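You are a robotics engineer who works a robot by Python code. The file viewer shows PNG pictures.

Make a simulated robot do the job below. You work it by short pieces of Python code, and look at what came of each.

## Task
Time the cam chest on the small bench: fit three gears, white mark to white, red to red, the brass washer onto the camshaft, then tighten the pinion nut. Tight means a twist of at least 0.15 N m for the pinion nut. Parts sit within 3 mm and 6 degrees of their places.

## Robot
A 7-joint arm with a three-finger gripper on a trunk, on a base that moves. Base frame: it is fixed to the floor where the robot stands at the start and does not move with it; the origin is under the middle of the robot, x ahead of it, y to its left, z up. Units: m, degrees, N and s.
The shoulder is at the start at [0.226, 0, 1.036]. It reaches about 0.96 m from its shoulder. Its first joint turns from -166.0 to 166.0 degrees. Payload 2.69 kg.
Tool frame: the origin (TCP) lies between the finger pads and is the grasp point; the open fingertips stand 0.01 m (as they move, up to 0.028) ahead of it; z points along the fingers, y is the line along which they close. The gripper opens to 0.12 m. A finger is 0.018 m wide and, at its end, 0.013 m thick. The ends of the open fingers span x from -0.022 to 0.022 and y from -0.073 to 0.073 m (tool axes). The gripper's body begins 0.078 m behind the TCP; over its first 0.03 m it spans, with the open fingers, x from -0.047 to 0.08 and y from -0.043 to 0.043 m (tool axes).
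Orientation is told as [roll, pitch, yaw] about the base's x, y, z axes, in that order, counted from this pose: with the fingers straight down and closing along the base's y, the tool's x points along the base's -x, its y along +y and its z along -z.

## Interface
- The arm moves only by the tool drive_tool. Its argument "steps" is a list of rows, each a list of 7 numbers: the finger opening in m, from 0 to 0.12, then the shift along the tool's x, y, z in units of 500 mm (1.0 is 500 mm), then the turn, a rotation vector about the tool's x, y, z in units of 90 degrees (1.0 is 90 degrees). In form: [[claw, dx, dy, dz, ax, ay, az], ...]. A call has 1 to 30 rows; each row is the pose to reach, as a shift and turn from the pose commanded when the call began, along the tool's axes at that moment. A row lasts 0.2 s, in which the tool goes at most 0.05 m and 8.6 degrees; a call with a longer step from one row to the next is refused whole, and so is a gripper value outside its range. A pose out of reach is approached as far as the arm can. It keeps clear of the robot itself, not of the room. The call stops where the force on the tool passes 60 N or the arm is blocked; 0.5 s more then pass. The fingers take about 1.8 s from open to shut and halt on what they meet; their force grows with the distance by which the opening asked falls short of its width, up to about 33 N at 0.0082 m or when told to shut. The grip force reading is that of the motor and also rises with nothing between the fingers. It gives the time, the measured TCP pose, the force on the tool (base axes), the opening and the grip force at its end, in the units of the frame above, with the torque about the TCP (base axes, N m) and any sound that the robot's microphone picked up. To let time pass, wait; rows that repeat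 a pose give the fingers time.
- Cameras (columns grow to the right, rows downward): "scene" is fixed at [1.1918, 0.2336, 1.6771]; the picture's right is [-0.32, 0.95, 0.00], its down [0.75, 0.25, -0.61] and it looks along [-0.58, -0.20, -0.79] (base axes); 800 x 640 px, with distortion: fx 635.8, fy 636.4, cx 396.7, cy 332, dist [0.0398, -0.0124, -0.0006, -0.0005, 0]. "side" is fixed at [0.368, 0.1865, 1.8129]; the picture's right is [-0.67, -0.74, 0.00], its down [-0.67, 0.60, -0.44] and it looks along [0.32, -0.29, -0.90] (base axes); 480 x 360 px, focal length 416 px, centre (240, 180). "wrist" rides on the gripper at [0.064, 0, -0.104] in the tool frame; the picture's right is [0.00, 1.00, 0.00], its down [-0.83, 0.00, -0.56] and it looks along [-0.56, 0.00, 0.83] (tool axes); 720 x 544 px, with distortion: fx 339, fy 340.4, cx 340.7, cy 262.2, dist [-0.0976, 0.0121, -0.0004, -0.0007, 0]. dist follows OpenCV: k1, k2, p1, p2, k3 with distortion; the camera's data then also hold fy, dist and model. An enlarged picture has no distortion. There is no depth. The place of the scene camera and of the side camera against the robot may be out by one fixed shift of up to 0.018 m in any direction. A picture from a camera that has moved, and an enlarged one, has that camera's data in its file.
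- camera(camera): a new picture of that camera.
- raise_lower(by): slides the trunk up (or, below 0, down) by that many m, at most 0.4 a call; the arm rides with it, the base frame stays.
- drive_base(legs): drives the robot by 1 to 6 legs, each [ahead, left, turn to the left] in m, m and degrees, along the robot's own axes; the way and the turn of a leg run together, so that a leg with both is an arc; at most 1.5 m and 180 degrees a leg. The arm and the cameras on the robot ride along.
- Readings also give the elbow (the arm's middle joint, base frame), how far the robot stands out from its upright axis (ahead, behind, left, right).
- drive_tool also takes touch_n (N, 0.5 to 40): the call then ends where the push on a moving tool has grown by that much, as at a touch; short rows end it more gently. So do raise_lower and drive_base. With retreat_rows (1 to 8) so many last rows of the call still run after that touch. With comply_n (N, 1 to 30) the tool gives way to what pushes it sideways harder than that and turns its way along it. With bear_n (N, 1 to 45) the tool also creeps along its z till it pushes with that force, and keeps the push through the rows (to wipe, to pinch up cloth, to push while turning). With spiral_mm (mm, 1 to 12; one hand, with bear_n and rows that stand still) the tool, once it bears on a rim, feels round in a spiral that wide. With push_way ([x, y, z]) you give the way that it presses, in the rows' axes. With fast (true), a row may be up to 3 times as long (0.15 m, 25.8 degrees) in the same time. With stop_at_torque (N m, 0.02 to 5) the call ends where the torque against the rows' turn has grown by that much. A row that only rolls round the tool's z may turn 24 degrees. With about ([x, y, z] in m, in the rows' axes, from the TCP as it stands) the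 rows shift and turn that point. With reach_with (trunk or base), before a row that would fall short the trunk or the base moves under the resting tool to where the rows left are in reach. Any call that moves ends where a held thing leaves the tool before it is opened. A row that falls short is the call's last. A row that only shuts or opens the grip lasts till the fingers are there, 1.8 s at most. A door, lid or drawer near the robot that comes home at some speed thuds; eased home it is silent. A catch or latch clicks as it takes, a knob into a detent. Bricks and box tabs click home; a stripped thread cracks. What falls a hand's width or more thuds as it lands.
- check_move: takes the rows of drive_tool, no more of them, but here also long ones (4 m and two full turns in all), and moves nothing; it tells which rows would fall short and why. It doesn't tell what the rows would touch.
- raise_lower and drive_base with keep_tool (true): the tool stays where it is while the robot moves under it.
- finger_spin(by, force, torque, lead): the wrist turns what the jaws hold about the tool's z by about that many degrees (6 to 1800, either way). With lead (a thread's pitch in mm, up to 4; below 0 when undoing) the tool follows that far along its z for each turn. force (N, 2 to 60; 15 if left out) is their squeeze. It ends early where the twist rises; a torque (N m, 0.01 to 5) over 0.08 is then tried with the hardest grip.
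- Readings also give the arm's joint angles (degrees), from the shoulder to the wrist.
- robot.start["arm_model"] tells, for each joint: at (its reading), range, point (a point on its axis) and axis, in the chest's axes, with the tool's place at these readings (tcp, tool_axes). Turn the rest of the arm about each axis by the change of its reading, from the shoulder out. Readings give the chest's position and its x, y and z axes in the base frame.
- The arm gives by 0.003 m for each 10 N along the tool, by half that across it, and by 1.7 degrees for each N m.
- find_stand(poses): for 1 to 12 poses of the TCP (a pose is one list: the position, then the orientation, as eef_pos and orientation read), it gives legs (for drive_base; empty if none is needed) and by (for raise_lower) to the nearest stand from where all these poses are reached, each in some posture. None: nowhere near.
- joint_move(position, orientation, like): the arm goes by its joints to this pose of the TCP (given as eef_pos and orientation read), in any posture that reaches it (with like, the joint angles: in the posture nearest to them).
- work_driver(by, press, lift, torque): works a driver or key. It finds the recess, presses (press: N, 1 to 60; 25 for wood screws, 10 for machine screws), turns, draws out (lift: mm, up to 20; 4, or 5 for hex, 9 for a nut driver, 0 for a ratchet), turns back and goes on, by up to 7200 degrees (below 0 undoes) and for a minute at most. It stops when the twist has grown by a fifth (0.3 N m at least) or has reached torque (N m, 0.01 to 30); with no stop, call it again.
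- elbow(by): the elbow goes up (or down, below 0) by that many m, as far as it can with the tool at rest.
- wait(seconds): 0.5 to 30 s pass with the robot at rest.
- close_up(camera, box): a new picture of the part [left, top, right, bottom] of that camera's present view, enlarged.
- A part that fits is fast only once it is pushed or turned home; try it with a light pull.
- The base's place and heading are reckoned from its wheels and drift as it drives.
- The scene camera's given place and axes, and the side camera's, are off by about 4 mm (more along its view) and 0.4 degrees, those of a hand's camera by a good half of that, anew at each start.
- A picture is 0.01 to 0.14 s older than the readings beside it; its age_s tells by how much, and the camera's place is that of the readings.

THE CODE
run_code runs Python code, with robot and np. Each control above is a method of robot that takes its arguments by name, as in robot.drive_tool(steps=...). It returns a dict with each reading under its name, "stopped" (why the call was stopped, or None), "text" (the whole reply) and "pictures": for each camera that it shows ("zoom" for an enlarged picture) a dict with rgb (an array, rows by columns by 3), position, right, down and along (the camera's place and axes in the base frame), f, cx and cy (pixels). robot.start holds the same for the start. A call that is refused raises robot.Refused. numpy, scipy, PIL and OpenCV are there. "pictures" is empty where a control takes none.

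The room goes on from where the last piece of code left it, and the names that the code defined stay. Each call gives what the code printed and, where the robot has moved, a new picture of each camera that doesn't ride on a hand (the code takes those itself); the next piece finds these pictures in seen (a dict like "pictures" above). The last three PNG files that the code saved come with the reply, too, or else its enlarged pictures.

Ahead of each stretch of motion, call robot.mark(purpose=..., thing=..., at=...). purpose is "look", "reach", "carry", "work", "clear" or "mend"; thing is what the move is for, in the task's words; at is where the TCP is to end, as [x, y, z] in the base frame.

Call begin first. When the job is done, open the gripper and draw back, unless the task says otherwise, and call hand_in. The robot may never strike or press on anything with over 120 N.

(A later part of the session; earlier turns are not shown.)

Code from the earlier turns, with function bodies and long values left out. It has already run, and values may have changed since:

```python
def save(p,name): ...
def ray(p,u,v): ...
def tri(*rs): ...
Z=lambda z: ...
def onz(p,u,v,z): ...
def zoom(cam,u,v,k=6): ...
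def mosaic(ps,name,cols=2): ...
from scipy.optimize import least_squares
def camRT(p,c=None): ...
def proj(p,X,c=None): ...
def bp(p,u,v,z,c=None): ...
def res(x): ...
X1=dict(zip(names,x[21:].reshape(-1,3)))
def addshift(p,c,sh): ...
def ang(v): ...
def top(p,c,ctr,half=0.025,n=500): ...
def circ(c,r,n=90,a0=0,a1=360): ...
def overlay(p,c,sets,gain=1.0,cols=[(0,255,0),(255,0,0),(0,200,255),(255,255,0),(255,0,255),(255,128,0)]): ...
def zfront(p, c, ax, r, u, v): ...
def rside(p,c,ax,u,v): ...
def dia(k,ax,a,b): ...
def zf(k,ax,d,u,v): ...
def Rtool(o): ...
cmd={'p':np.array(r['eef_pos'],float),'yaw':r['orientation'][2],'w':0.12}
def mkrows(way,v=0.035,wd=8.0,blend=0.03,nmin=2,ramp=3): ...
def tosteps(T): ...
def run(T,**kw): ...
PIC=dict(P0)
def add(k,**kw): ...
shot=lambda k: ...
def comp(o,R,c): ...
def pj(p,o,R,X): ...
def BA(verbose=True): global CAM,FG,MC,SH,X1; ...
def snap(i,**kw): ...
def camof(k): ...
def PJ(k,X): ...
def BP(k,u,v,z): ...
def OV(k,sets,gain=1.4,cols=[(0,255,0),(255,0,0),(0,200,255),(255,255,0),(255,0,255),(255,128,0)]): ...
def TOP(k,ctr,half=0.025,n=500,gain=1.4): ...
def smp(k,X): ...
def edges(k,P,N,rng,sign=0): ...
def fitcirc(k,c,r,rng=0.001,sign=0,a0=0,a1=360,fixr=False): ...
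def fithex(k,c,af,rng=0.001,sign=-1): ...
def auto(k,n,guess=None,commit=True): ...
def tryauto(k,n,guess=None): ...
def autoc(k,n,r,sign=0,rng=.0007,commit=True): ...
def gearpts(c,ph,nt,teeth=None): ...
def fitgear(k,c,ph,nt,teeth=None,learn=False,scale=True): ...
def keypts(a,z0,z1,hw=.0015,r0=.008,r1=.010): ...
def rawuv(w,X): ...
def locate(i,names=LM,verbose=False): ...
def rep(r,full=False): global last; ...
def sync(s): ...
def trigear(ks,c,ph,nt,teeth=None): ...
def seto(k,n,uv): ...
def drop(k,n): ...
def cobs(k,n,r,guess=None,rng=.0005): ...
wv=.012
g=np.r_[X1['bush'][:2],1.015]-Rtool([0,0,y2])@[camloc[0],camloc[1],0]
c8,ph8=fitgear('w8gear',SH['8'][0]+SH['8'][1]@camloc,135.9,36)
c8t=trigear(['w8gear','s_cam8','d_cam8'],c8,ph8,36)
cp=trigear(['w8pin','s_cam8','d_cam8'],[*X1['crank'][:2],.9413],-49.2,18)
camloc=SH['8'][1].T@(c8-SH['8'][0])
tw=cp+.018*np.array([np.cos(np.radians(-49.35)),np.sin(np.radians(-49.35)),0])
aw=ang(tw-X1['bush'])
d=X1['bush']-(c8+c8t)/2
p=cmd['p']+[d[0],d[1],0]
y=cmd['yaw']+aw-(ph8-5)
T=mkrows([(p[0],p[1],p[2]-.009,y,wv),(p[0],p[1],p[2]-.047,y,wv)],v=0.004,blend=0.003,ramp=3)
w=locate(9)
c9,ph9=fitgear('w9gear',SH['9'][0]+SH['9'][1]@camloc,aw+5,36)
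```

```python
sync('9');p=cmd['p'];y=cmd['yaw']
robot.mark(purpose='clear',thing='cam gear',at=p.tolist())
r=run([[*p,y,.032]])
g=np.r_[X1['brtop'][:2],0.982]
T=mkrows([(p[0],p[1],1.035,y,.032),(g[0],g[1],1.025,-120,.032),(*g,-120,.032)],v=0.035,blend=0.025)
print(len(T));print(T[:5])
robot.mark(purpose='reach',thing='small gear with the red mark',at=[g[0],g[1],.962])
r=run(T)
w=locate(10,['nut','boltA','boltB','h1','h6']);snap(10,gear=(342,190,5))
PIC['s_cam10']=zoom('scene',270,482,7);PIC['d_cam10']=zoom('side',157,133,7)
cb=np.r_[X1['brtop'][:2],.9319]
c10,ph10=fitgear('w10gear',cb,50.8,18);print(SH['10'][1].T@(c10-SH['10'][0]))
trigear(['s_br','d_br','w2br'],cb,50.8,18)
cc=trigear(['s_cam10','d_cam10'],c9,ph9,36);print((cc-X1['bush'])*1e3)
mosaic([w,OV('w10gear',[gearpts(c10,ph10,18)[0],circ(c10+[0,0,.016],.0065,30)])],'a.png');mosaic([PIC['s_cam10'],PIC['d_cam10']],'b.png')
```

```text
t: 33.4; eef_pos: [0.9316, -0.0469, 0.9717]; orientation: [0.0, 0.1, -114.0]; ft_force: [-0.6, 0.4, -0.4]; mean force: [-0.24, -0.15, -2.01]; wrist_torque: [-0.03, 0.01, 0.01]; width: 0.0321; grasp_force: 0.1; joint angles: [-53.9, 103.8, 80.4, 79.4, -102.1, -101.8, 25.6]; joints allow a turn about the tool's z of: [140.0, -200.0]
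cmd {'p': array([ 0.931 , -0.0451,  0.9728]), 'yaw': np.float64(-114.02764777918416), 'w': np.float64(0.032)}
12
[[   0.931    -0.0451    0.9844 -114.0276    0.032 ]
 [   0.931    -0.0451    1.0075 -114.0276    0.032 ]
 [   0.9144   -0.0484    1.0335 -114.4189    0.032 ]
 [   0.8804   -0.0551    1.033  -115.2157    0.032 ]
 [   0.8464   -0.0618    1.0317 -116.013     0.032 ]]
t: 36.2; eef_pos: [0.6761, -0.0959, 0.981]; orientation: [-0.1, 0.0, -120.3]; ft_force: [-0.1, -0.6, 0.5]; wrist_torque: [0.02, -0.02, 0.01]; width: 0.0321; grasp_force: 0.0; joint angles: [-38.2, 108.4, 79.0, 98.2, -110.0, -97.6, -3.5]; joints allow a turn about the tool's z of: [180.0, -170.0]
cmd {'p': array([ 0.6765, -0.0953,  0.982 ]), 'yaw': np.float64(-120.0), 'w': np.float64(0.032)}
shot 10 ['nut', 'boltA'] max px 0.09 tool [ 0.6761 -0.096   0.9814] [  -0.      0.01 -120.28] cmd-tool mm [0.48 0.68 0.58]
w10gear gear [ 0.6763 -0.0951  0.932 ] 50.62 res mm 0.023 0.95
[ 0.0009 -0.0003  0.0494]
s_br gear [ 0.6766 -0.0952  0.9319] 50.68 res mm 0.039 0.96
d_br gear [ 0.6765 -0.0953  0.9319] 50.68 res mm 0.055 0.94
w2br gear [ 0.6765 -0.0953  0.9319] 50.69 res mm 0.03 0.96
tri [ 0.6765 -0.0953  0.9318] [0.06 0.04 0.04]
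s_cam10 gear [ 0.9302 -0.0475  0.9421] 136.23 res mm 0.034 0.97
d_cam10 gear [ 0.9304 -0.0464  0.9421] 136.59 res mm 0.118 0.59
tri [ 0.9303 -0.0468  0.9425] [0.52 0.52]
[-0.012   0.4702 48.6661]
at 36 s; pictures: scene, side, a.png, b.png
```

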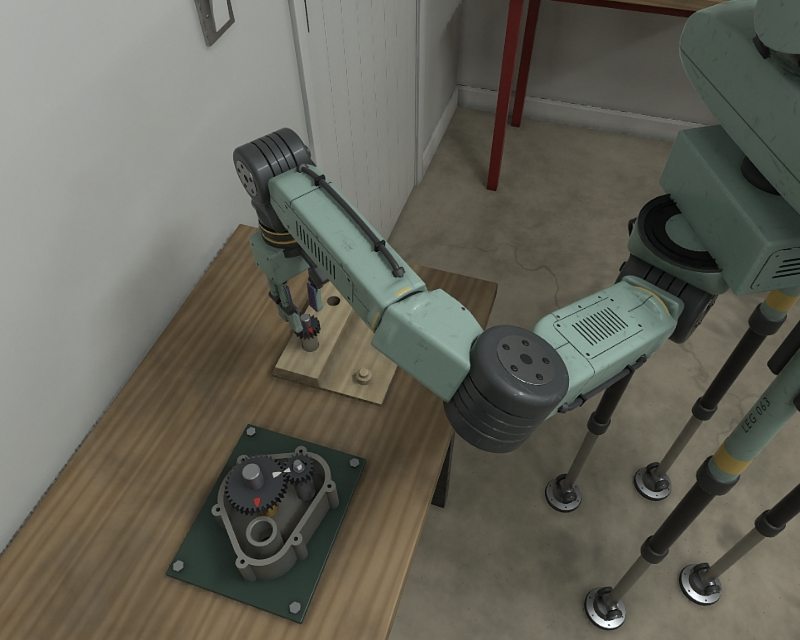

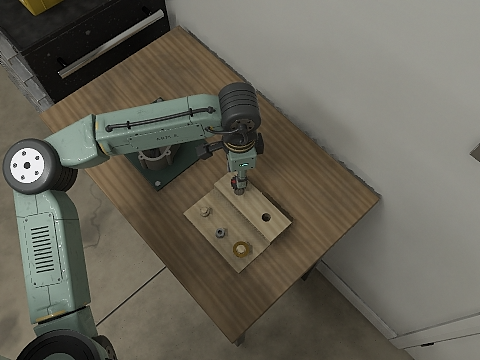

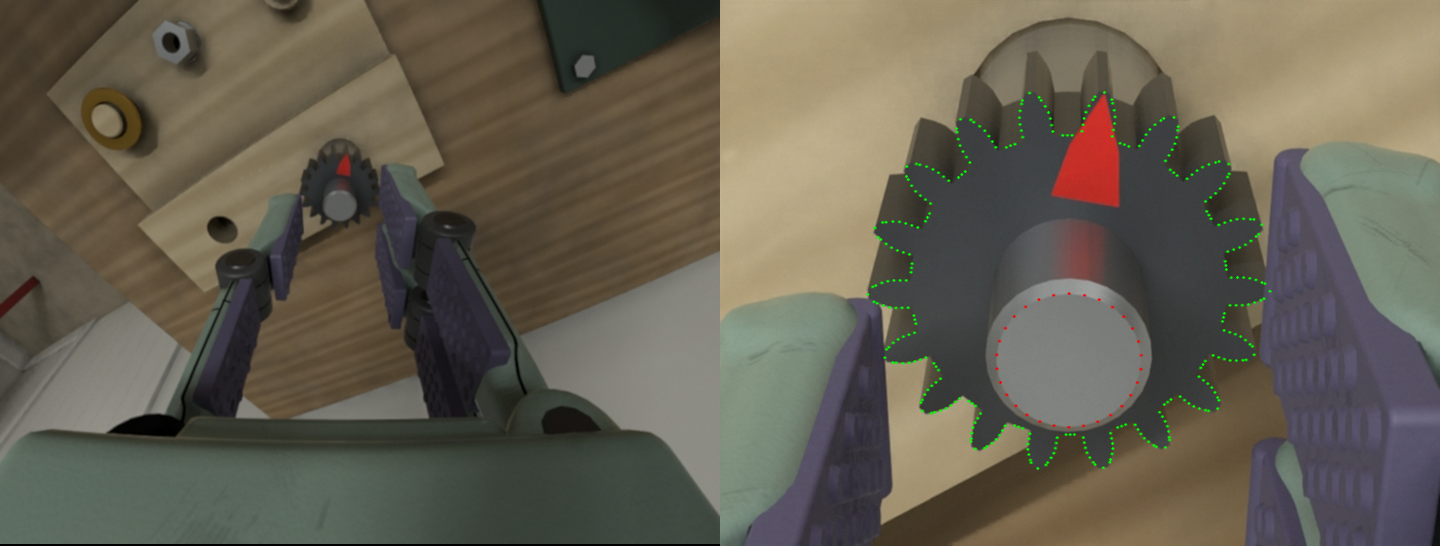

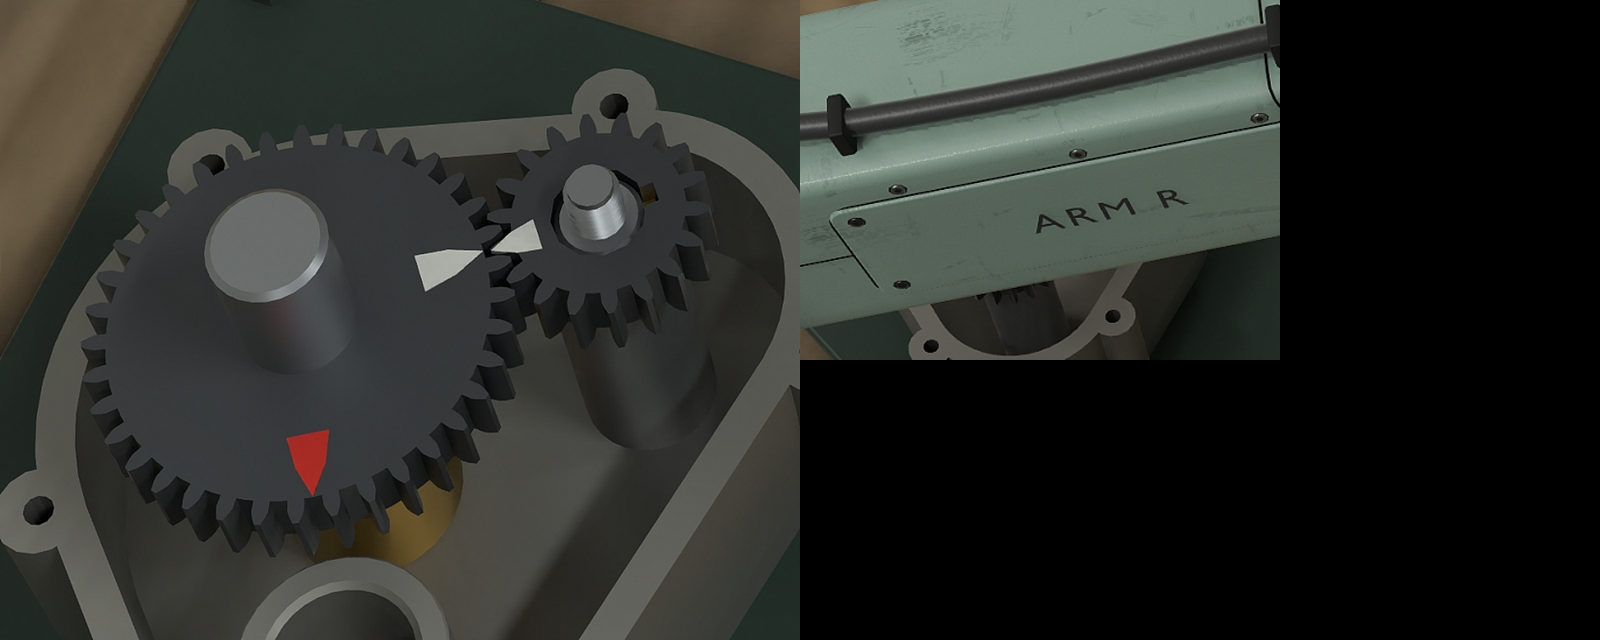

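```python
sync('10');y=cmd['yaw']
g=cmd['p']+SH['10'][1]@[.0009,-.0008,.0198]
robot.mark(purpose='reach',thing='small gear with the red mark',at=g.tolist())
T=mkrows([(g[0],g[1],0.972,y,0.03),(*g,y,0.026)],v=0.010,blend=0.005,ramp=2)
T=np.vstack([T,T[-1],[*g,y,0.0]])
r=run(T)
w=locate(11,['nut','boltA']);snap(11,gear=(342,200,4.5))
PIC['s_br11']=zoom('scene',308,333,10)
c11,ph11=fitgear('w11gear',cb,50.7,18,teeth=[-2,-1,0,1,2,3,4,9,10]);brloc=SH['11'][1].T@(c11-SH['11'][0]);print(brloc)
mosaic([w,OV('w11gear',[gearpts(c11,ph11,18)[0],circ(c11+[0,0,.016],.0065,30)])],'a.png');save(PIC['s_br11'],'b.png')
cc=np.array([.9302,-.0475,.942]);tr=cc+.036*np.array([np.cos(np.radians(31.23)),np.sin(np.radians(31.23)),0]);ar=ang(tr-X1['tube'])%360;print(ar)
sync('11');p=cmd['p'];y=cmd['yaw'];y2=y+ar-ph11;wv=0.0
g=np.r_[X1['tube'][:2],1.049]-Rtool([0,0,y2])@[brloc[0],brloc[1],0]
T=mkrows([(p[0],p[1],1.015,y,wv),(p[0]+.13,p[1]+.035,1.088,y+80,wv),(g[0],g[1],1.092,y2-8,wv),(*g,y2,wv)],v=0.025,blend=0.02,ramp=4)
print(len(T),robot.check_move(steps=tosteps(T))['text']);print(T)
```

```text
t: 37.8; eef_pos: [0.6757, -0.0953, 0.9622]; orientation: [-0.1, 0.0, -120.3]; ft_force: [0.4, -0.3, -0.2]; mean force: [0.13, 0.04, 0.25]; wrist_torque: [0.05, 0.03, 0.03]; width: 0.0144; grasp_force: 31.6; joint angles: [-38.7, 106.7, 80.1, 99.9, -108.4, -96.4, -4.0]; joints allow a turn about the tool's z of: [180.0, -170.0]
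cmd {'p': array([ 0.6758, -0.0948,  0.9616]), 'yaw': np.float64(-120.28180764578714), 'w': np.float64(0.0)}
shot 11 ['nut', 'boltA'] max px 0.07 tool [ 0.6775 -0.0946  0.9625] [  -0.19    0.   -120.3 ] cmd-tool mm [-1.68 -0.26 -0.9 ]
w11gear gear [ 0.6771 -0.0956  0.9321] 52.09 res mm 0.038 0.87
[-0.001   0.0003  0.0304]
209.411781644557
25 every row is in reach
[[   0.6775   -0.0946    0.9687 -120.304     0.    ]
 [   0.6775   -0.0946    0.9811 -120.304     0.    ]
 [   0.6778   -0.0945    0.9997 -120.1365    0.    ]
 [   0.6877   -0.0918    1.0197 -114.0413    0.    ]
 [   0.7006   -0.0883    1.028  -106.1003    0.    ]
 [   0.7135   -0.0849    1.0352  -98.1594    0.    ]
 [   0.7264   -0.0814    1.0425  -90.2185    0.    ]
 [   0.7393   -0.0779    1.0497  -82.2775    0.    ]
 [   0.7522   -0.0744    1.0569  -74.3366    0.    ]
 [   0.7651   -0.071     1.0642  -66.3956    0.    ]
 [   0.778    -0.0675    1.0714  -58.4547    0.    ]
 [   0.7909   -0.064     1.0787  -50.5138    0.    ]
 [   0.8049   -0.0604    1.0848  -42.5728    0.    ]
 [   0.8215   -0.0564    1.0881  -34.6319    0.    ]
 [   0.8406   -0.0519    1.0888  -26.6909    0.    ]
 [   0.86     -0.0475    1.0892  -18.75      0.    ]
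 [   0.8793   -0.043     1.0897  -10.8091    0.    ]
 [   0.8986   -0.0386    1.0902   -2.8681    0.    ]
 [   0.918    -0.0341    1.0906    5.0728    0.    ]
 [   0.9373   -0.0297    1.0911   13.0138    0.    ]
 [   0.9566   -0.0252    1.0915   20.9547    0.    ]
 [   0.9729   -0.0215    1.0851   28.8956    0.    ]
 [   0.9763   -0.0207    1.0676   33.5553    0.    ]
 [   0.9763   -0.0207    1.0552   35.8637    0.    ]
 [   0.9763   -0.0207    1.049    37.0179    0.    ]]
at 38 s; pictures: scene, side, a.png, b.png
```

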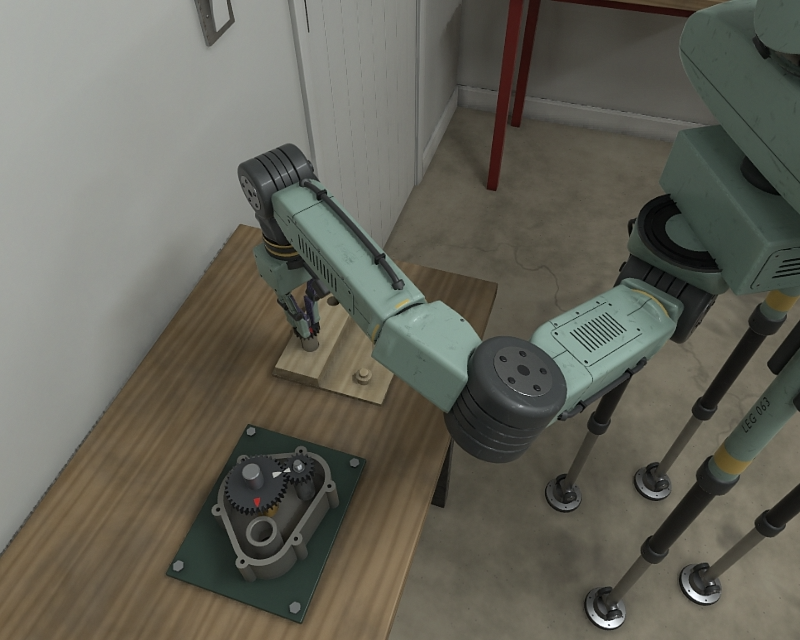

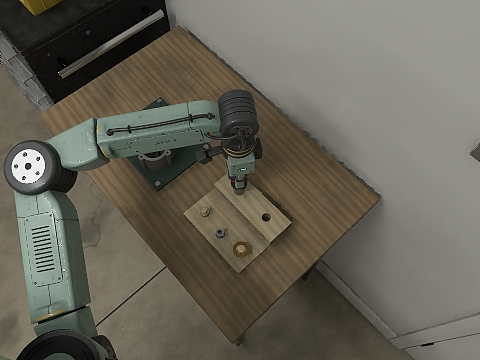

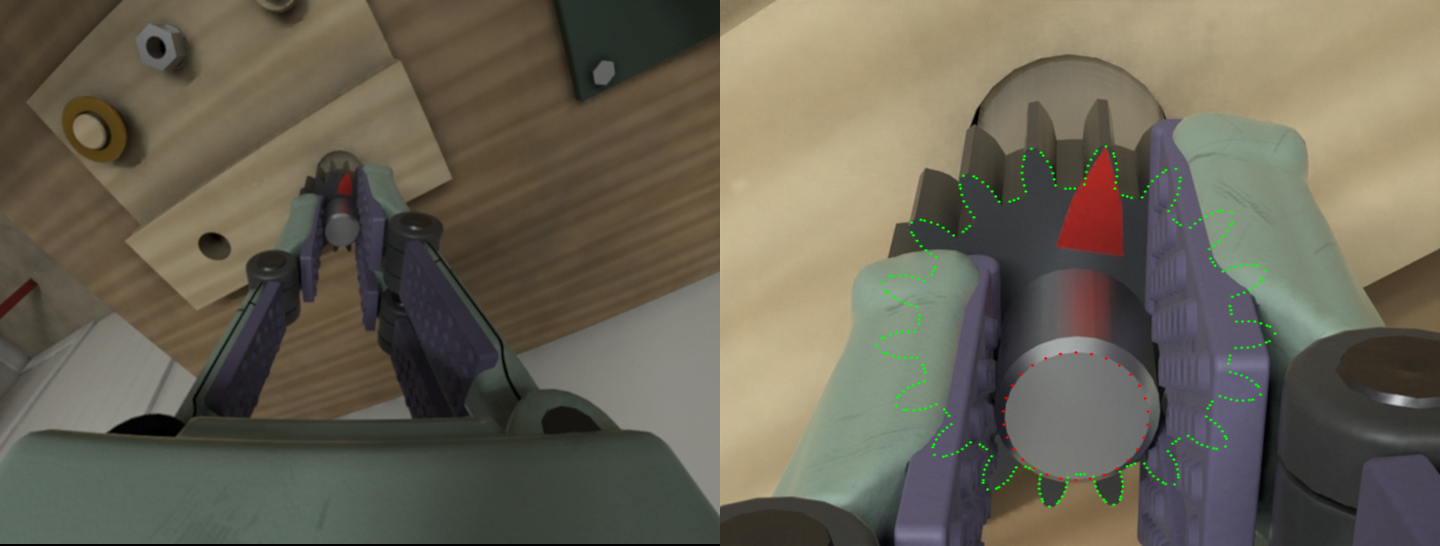

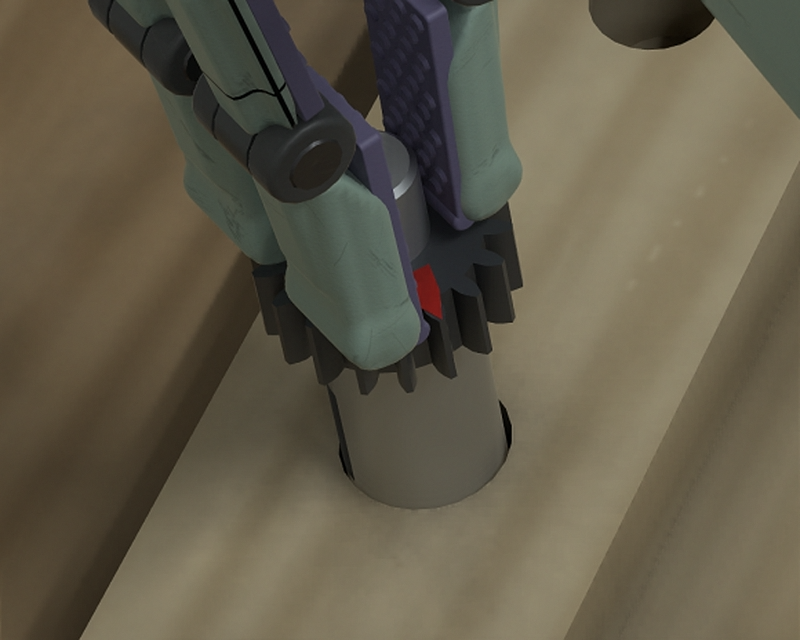

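```python
robot.mark(purpose='carry',thing='small gear with the red mark',at=[g[0],g[1],.972])
r=run(T)
w=locate(12);snap(12,gear=(342,200,4.5),cam=(342,110,2.5))
PIC['s_br12']=zoom('scene',245,515,7);PIC['d_br12']=zoom('side',135,112,7)
c12,ph12=fitgear('w12gear',SH['12'][0]+SH['12'][1]@brloc,ar,18,teeth=[-1,0,1,2,3,9,10]);print(SH['12'][1].T@(c12-SH['12'][0]),(c12-X1['tube'])*1e3)
mosaic([w,OV('w12gear',[gearpts(c12,ph12,18)[0],circ(c12+[0,0,.016],.0065,30),circ(c12+[0,0,-.073],.0125,40)])],'a.png')
mosaic([OV(k,[gearpts(c12,ph12,18)[0][::3],circ(c12+[0,0,-.073],.0125,40)]) for k in ('s_br12','d_br12')],'b.png')
```

```text
t: 43.3; eef_pos: [0.9751, -0.0188, 1.0489]; orientation: [0.2, 0.0, 37.0]; ft_force: [-0.1, -0.6, -1.8]; wrist_torque: [-0.03, 0.03, -0.01]; width: 0.014; grasp_force: 32.6; joint angles: [-55.1, 116.9, 88.5, 67.8, -114.8, -101.2, -113.1]; joints allow a turn about the tool's z of: [290.0, -60.0]
cmd {'p': array([ 0.9763, -0.0207,  1.049 ]), 'yaw': np.float64(37.017911453536314), 'w': np.float64(0.0)}
shot 12 ['h2', 'h4', 'h5', 'boltB'] max px 0.42 tool [ 0.9762 -0.0183  1.0484] [ 0.11  0.11 37.03] cmd-tool mm [ 0.07 -2.44  0.62]
w12gear gear [ 0.9768 -0.0173  1.0175] 209.95 res mm 0.036 0.81
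[-0.0011  0.0004  0.0309] [-0.1027  2.5833 95.5342]
at 43 s; pictures: scene, side, a.png, b.png
```

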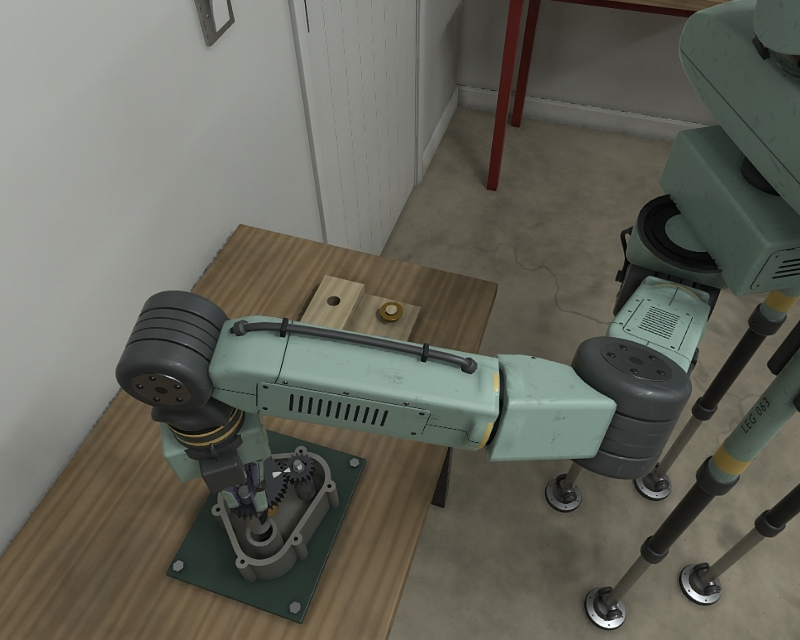

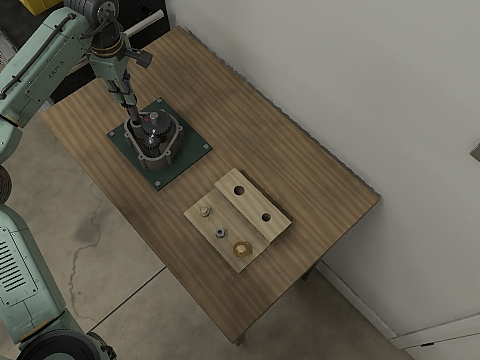

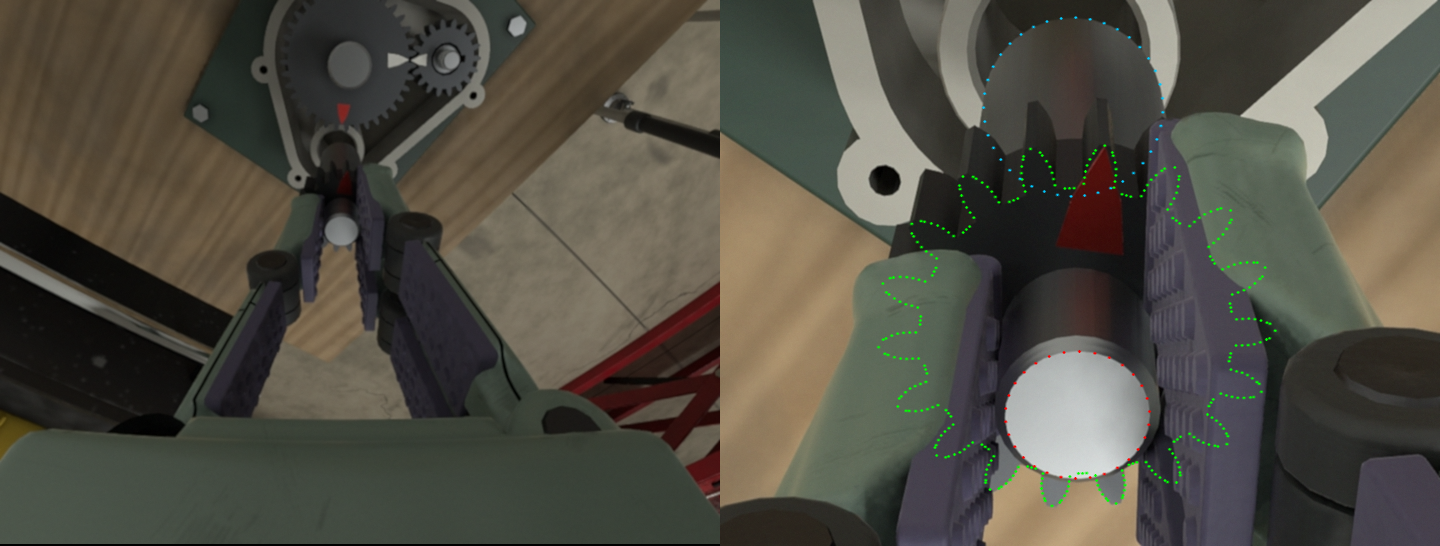

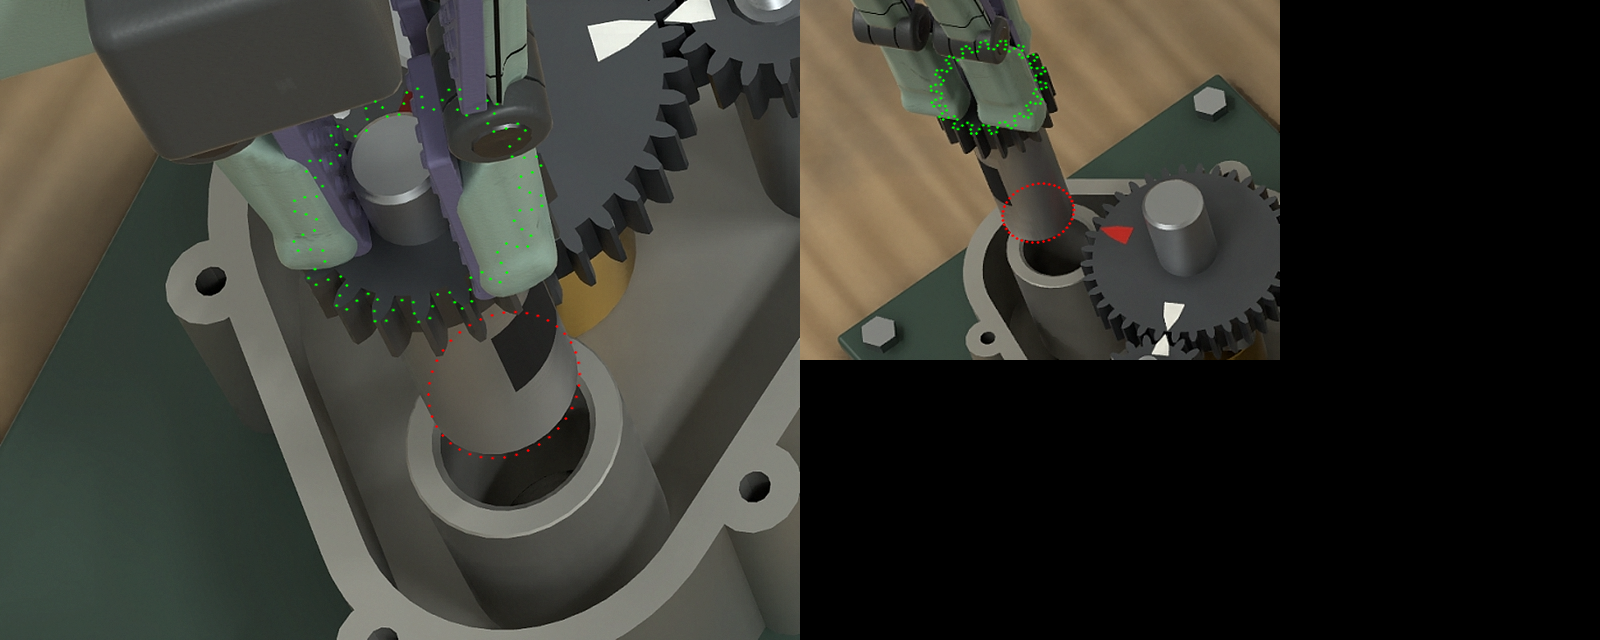

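```python
def jointcirc(arcs,c,r,rng=.001):
    c=np.array(c,float)
    for it in range(4):
        U=[]
        for k,a0,a1 in arcs:
            P=circ(c,r,60,a0,a1);E,ok,b=edges(k,P,(P-c)/r,rng*(1 if it<2 else .5));U.append((k,PJ(k,E[ok])))
        f=lambda q:np.concatenate([[np.linalg.norm(BP(k,u,v,q[2])[:2]-q[:2])-r for u,v in uv] for k,uv in U])
        s=least_squares(f,c,loss='cauchy',f_scale=1e-4,x_scale=1e-3,gtol=1e-15);c=s.x
    return c,np.median(np.abs(s.fun))*1e3
az=lambda k,c:ang(camof(k)[0]-c)
b0=c12+[0,0,-.072]
cbot,m=jointcirc([(k,az(k,b0)-85,az(k,b0)+85) for k in ('w12gear','s_br12','d_br12')],b0,.0125);print(cbot,m,(cbot-c12)*1e3)
ctop,m=jointcirc([('w12gear',0,360),('s_br12',200,400)],c12+[0,0,.016],.0065,.0005);print(ctop,m,(ctop-c12)*1e3)
fitgear('s_br12',c12,ph12,18,teeth=[7,8,9,10],scale=False)
cc=trigear(['w12cam','s_cam10','d_br12'],[.9302,-.0475,.942],136.23,36);print((cc-X1['bush'])*1e3)
```

```text
[ 0.9766 -0.0175  0.9457] 0.04256745502384182 [ -0.1597  -0.1758 -71.856 ]
[ 0.9765 -0.0176  1.0343] 0.03754687583925904 [-0.3081 -0.2747 16.773 ]
s_br12 gear [ 0.9764 -0.018   1.0175] 210.32 res mm 0.033 1.0
w12cam gear [ 0.9302 -0.0475  0.942 ] 136.21 res mm 0.055 0.81
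s_cam10 gear [ 0.9301 -0.0476  0.942 ] 136.23 res mm 0.036 0.97
d_br12 gear [ 0.9302 -0.0475  0.942 ] 136.2 res mm 0.08 0.78
tri [ 0.9302 -0.0475  0.942 ] [0.02 0.03 0.03]
[-0.1585 -0.2272 48.226 ]
at 43 s; pictures: none, as the robot has not moved
```

```python
cbr=(ctop*0.82+cbot*0.18);brloc=SH['12'][1].T@(cbr-SH['12'][0]);print(cbr,brloc)
sync('12');d=X1['tube']-(ctop+cbot)/2
p=cmd['p']+[d[0],d[1],0];y=cmd['yaw']-0.5
robot.mark(purpose='carry',thing='small gear with the red mark',at=[p[0],p[1],p[2]-.0762])
T=mkrows([(p[0],p[1],p[2]-.01,y,wv),(p[0],p[1],p[2]-.0795,y,wv)],v=0.0045,blend=0.003,ramp=3)
r=run(T,touch_n=6)
w=locate(13);snap(13,gear=(342,185,4))
c13,ph13=fitgear('w13gear',SH['13'][0]+SH['13'][1]@brloc,ar,18,teeth=[-1,0,1,2,3,9,10],scale=False);print(SH['13'][1].T@(c13-SH['13'][0]),(c13-X1['tube'])*1e3)
mosaic([w,OV('w13gear',[])],'a.png')
```

```text
[ 0.9765 -0.0175  1.0183] [-0.0008  0.0003  0.03  ]
t: 47.9; eef_pos: [0.9766, -0.0222, 0.9727]; orientation: [0.2, -0.1, 37.0]; ft_force: [2.1, 0.9, -2.4]; wrist_torque: [0.02, -0.08, -0.02]; width: 0.014; grasp_force: 33.0; joint angles: [-57.1, 111.5, 91.0, 75.3, -111.1, -94.5, -116.3]; joints allow a turn about the tool's z of: [290.0, -60.0]; stopped in row 20: the force on the tool changed by as much as was asked; the commanded pose now lies on the row's line, as far along as the tool got
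cmd {'p': array([ 0.9766, -0.0222,  0.9727]), 'yaw': 37.0, 'w': np.float64(0.0)}
shot 13 ['h2', 'h5', 'boltB'] max px 0.28 tool [ 0.9763 -0.0212  0.9725] [ 0.08 -0.09 37.02] cmd-tool mm [ 0.28 -0.99  0.25]
w13gear gear [ 0.9764 -0.0205  0.9424] 210.78 res mm 0.042 0.88
[-0.0004  0.0005  0.03  ] [-0.5074 -0.6414 20.4288]
at 48 s; pictures: scene, side, a.png
```

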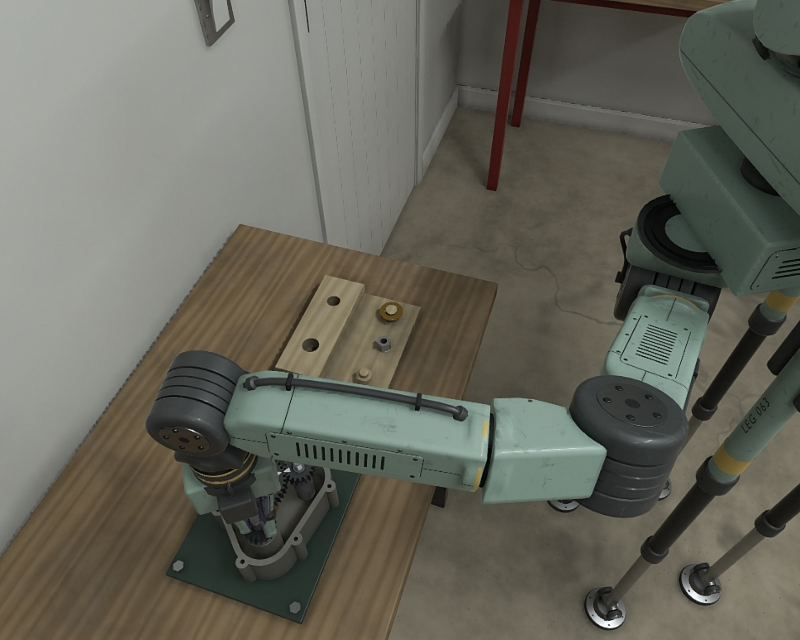

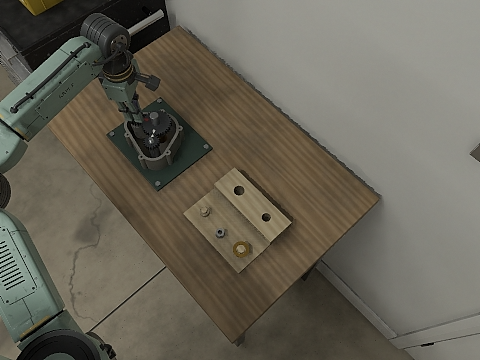

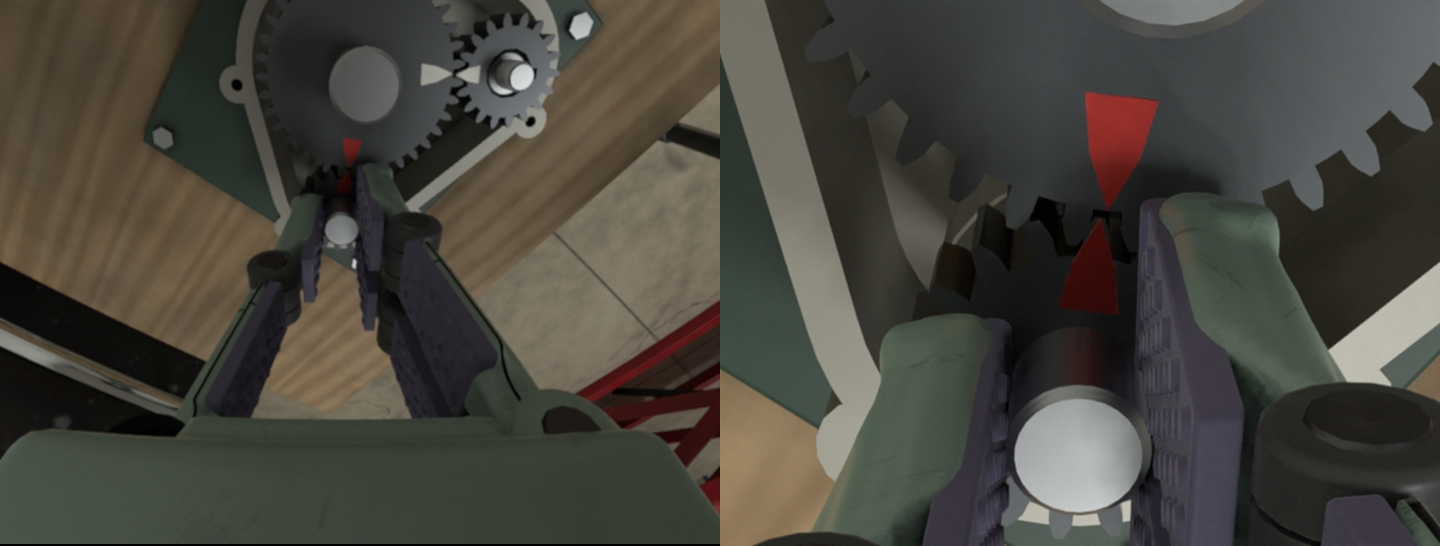

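```python
sync('13');p=cmd['p'];y=cmd['yaw']
robot.mark(purpose='clear',thing='small gear with the red mark',at=p.tolist())
r=run([[*p,y,.026]])
g=np.r_[X1['wash'][:2],0.917]
T=mkrows([(p[0],p[1],1.03,y,.026),(0.86,-0.015,1.025,y-13,.036),(g[0],g[1],0.965,-10,.052),(*g,-10,.052)],v=0.035,blend=0.025)
print(len(T));print(T[:6])
robot.mark(purpose='reach',thing='brass washer',at=[g[0],g[1],.896])
r=run(T)
w=locate(14,['nut','boltA','boltB']);snap(14,wash=(342,195,5))
PIC['s_all14']=zoom('scene',268,500,5);PIC['d_wash14']=zoom('side',240,247,8)
print(fitcirc('w14wash',X1['wash'],.0187,.002),fitcirc('w14wash',X1['wash'],.0114,.002))
mosaic([w,OV('w14wash',[circ(X1['wash'],.0187,40),circ(X1['wash'],.0114,40),circ(X1['wash']-[0,0,.003],.019,40)])],'a.png');mosaic([PIC['s_all14'],PIC['d_wash14']],'b.png')
```

```text
t: 48.4; eef_pos: [0.975, -0.0212, 0.9723]; orientation: [0.1, -0.1, 36.6]; ft_force: [0.3, -0.1, -1.3]; mean force: [0.32, 0.01, -0.41]; wrist_torque: [-0.01, 0.01, -0.01]; width: 0.0262; grasp_force: 0.0; joint angles: [-57.1, 111.5, 90.9, 75.4, -111.0, -94.5, -116.0]; joints allow a turn about the tool's z of: [290.0, -60.0]
cmd {'p': array([ 0.9763, -0.0212,  0.9725]), 'yaw': np.float64(37.02268094733401), 'w': np.float64(0.026)}
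17
[[ 0.9763 -0.0212  0.9837 37.0227  0.026 ]
 [ 0.9763 -0.0212  1.0061 37.0179  0.026 ]
 [ 0.9566 -0.0202  1.0288 34.8199  0.0277]
 [ 0.923  -0.0184  1.0277 31.063   0.0306]
 [ 0.8894 -0.0166  1.0263 27.3061  0.0335]
 [ 0.8559 -0.0148  1.0235 23.527   0.0361]]
t: 52.2; eef_pos: [0.5643, -0.0015, 0.9152]; orientation: [0.4, -0.2, -10.1]; ft_force: [-0.6, -0.4, -0.4]; wrist_torque: [-0.03, 0.03, -0.01]; width: 0.0505; grasp_force: 0.1; joint angles: [-38.5, 105.4, 78.7, 124.5, -109.2, -90.7, -138.0]; joints allow a turn about the tool's z of: [310.0, -40.0]
cmd {'p': array([ 0.5659, -0.0017,  0.917 ]), 'yaw': np.float64(-10.0), 'w': np.float64(0.052)}
shot 14 ['nut'] max px 0.12 tool [ 0.5652 -0.0001  0.9167] [  0.29  -0.09 -10.13] cmd-tool mm [ 0.65 -1.6   0.32]
(array([ 0.5653, -0.0017,  0.873 ]), np.float64(0.018982084798965827), np.float64(7.592321703566926e-05)) (array([ 0.5656, -0.002 ,  0.873 ]), np.float64(0.011104647205794333), np.float64(0.00012404963179834735))
at 52 s; pictures: scene, side, a.png, b.png
```

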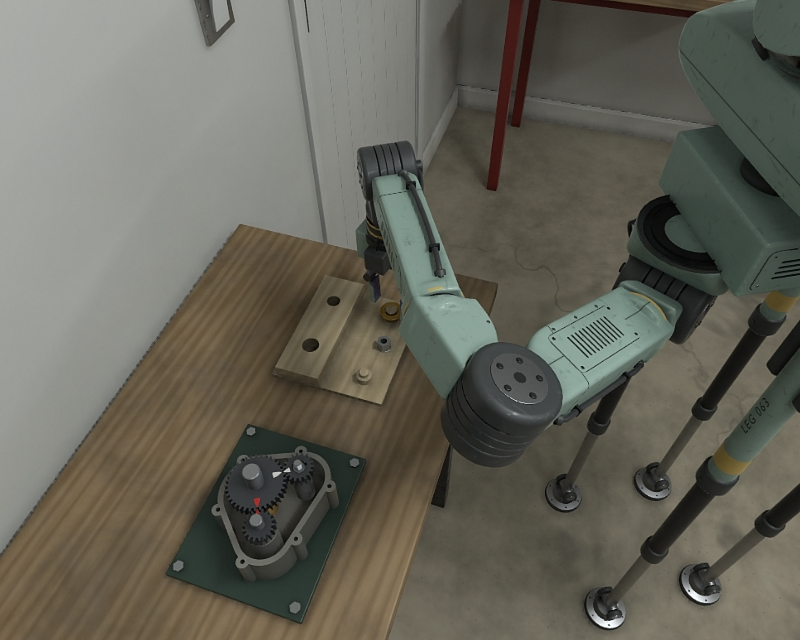

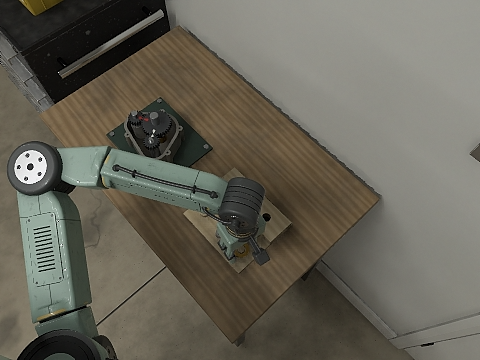

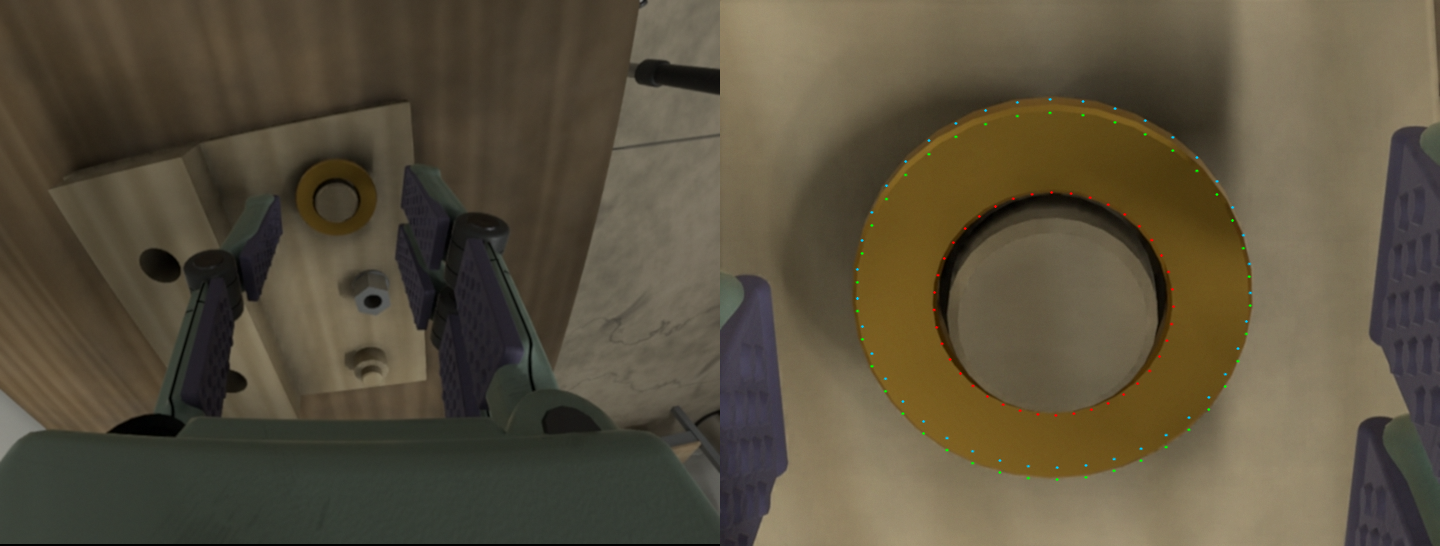

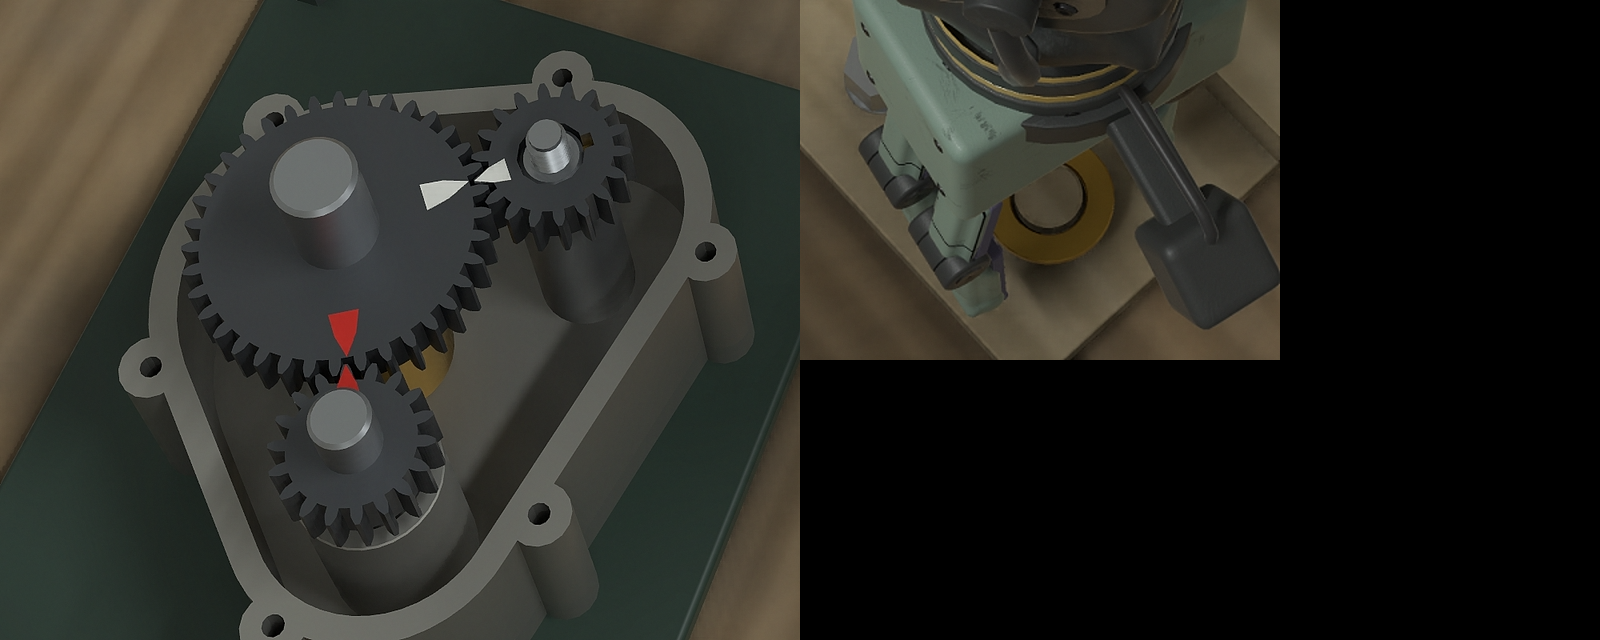

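```python
sync('14');y=cmd['yaw']
g=np.array([.5658,-.0019,.8952])
robot.mark(purpose='reach',thing='brass washer',at=g.tolist())
T=mkrows([(g[0],g[1],0.905,y,0.05),(*g,y,0.047)],v=0.010,blend=0.005,ramp=2)
wv=.032
T=np.vstack([T,T[-1],[*g,y,wv]])
r=run(T)
w=locate(15,['nut']);snap(15,wash=(342,210,4.5))
cw=fitcirc('w15wash',X1['wash'],.0113,.0015,a0=100,a1=260,fixr=True);print(cw,fitcirc('w15wash',X1['wash'],.0187,.0015))
print(SH['15'][1].T@(cw[0]-SH['15'][0]))
mosaic([w,OV('w15wash',[circ(cw[0],.0187,40),circ(cw[0],.0113,40),circ(cw[0]-[0,0,.003],.019,40)])],'a.png');mosaic([zoom('scene',388,308,10),zoom('side',240,247,8)],'b.png')
```

```text
t: 54.3; eef_pos: [0.5653, -0.0008, 0.8942]; orientation: [-0.1, 0.0, -10.4]; ft_force: [-0.8, 0.0, -0.2]; mean force: [0.14, -0.46, -0.08]; wrist_torque: [0.01, 0.03, 0.05]; width: 0.037; grasp_force: 15.7; joint angles: [-38.5, 103.7, 81.0, 125.6, -106.3, -89.1, -138.2]; joints allow a turn about the tool's z of: [310.0, -40.0]
cmd {'p': array([ 0.5658, -0.0019,  0.8952]), 'yaw': np.float64(-10.128203060177997), 'w': np.float64(0.032)}
shot 15 ['nut'] max px 0.15 tool [ 0.5661 -0.001   0.8955] [ -0.11   0.1  -10.39] cmd-tool mm [-0.29 -0.94 -0.3 ]
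(array([ 0.5666, -0.0007,  0.873 ]), 0.0113, np.float64(5.5913221041424196e-05)) (array([ 0.5657, -0.0005,  0.873 ]), np.float64(0.019115490738398817), np.float64(9.558308919666372e-05))
[-0.0005  0.0004  0.0225]
at 54 s; pictures: scene, side, a.png, b.png
```

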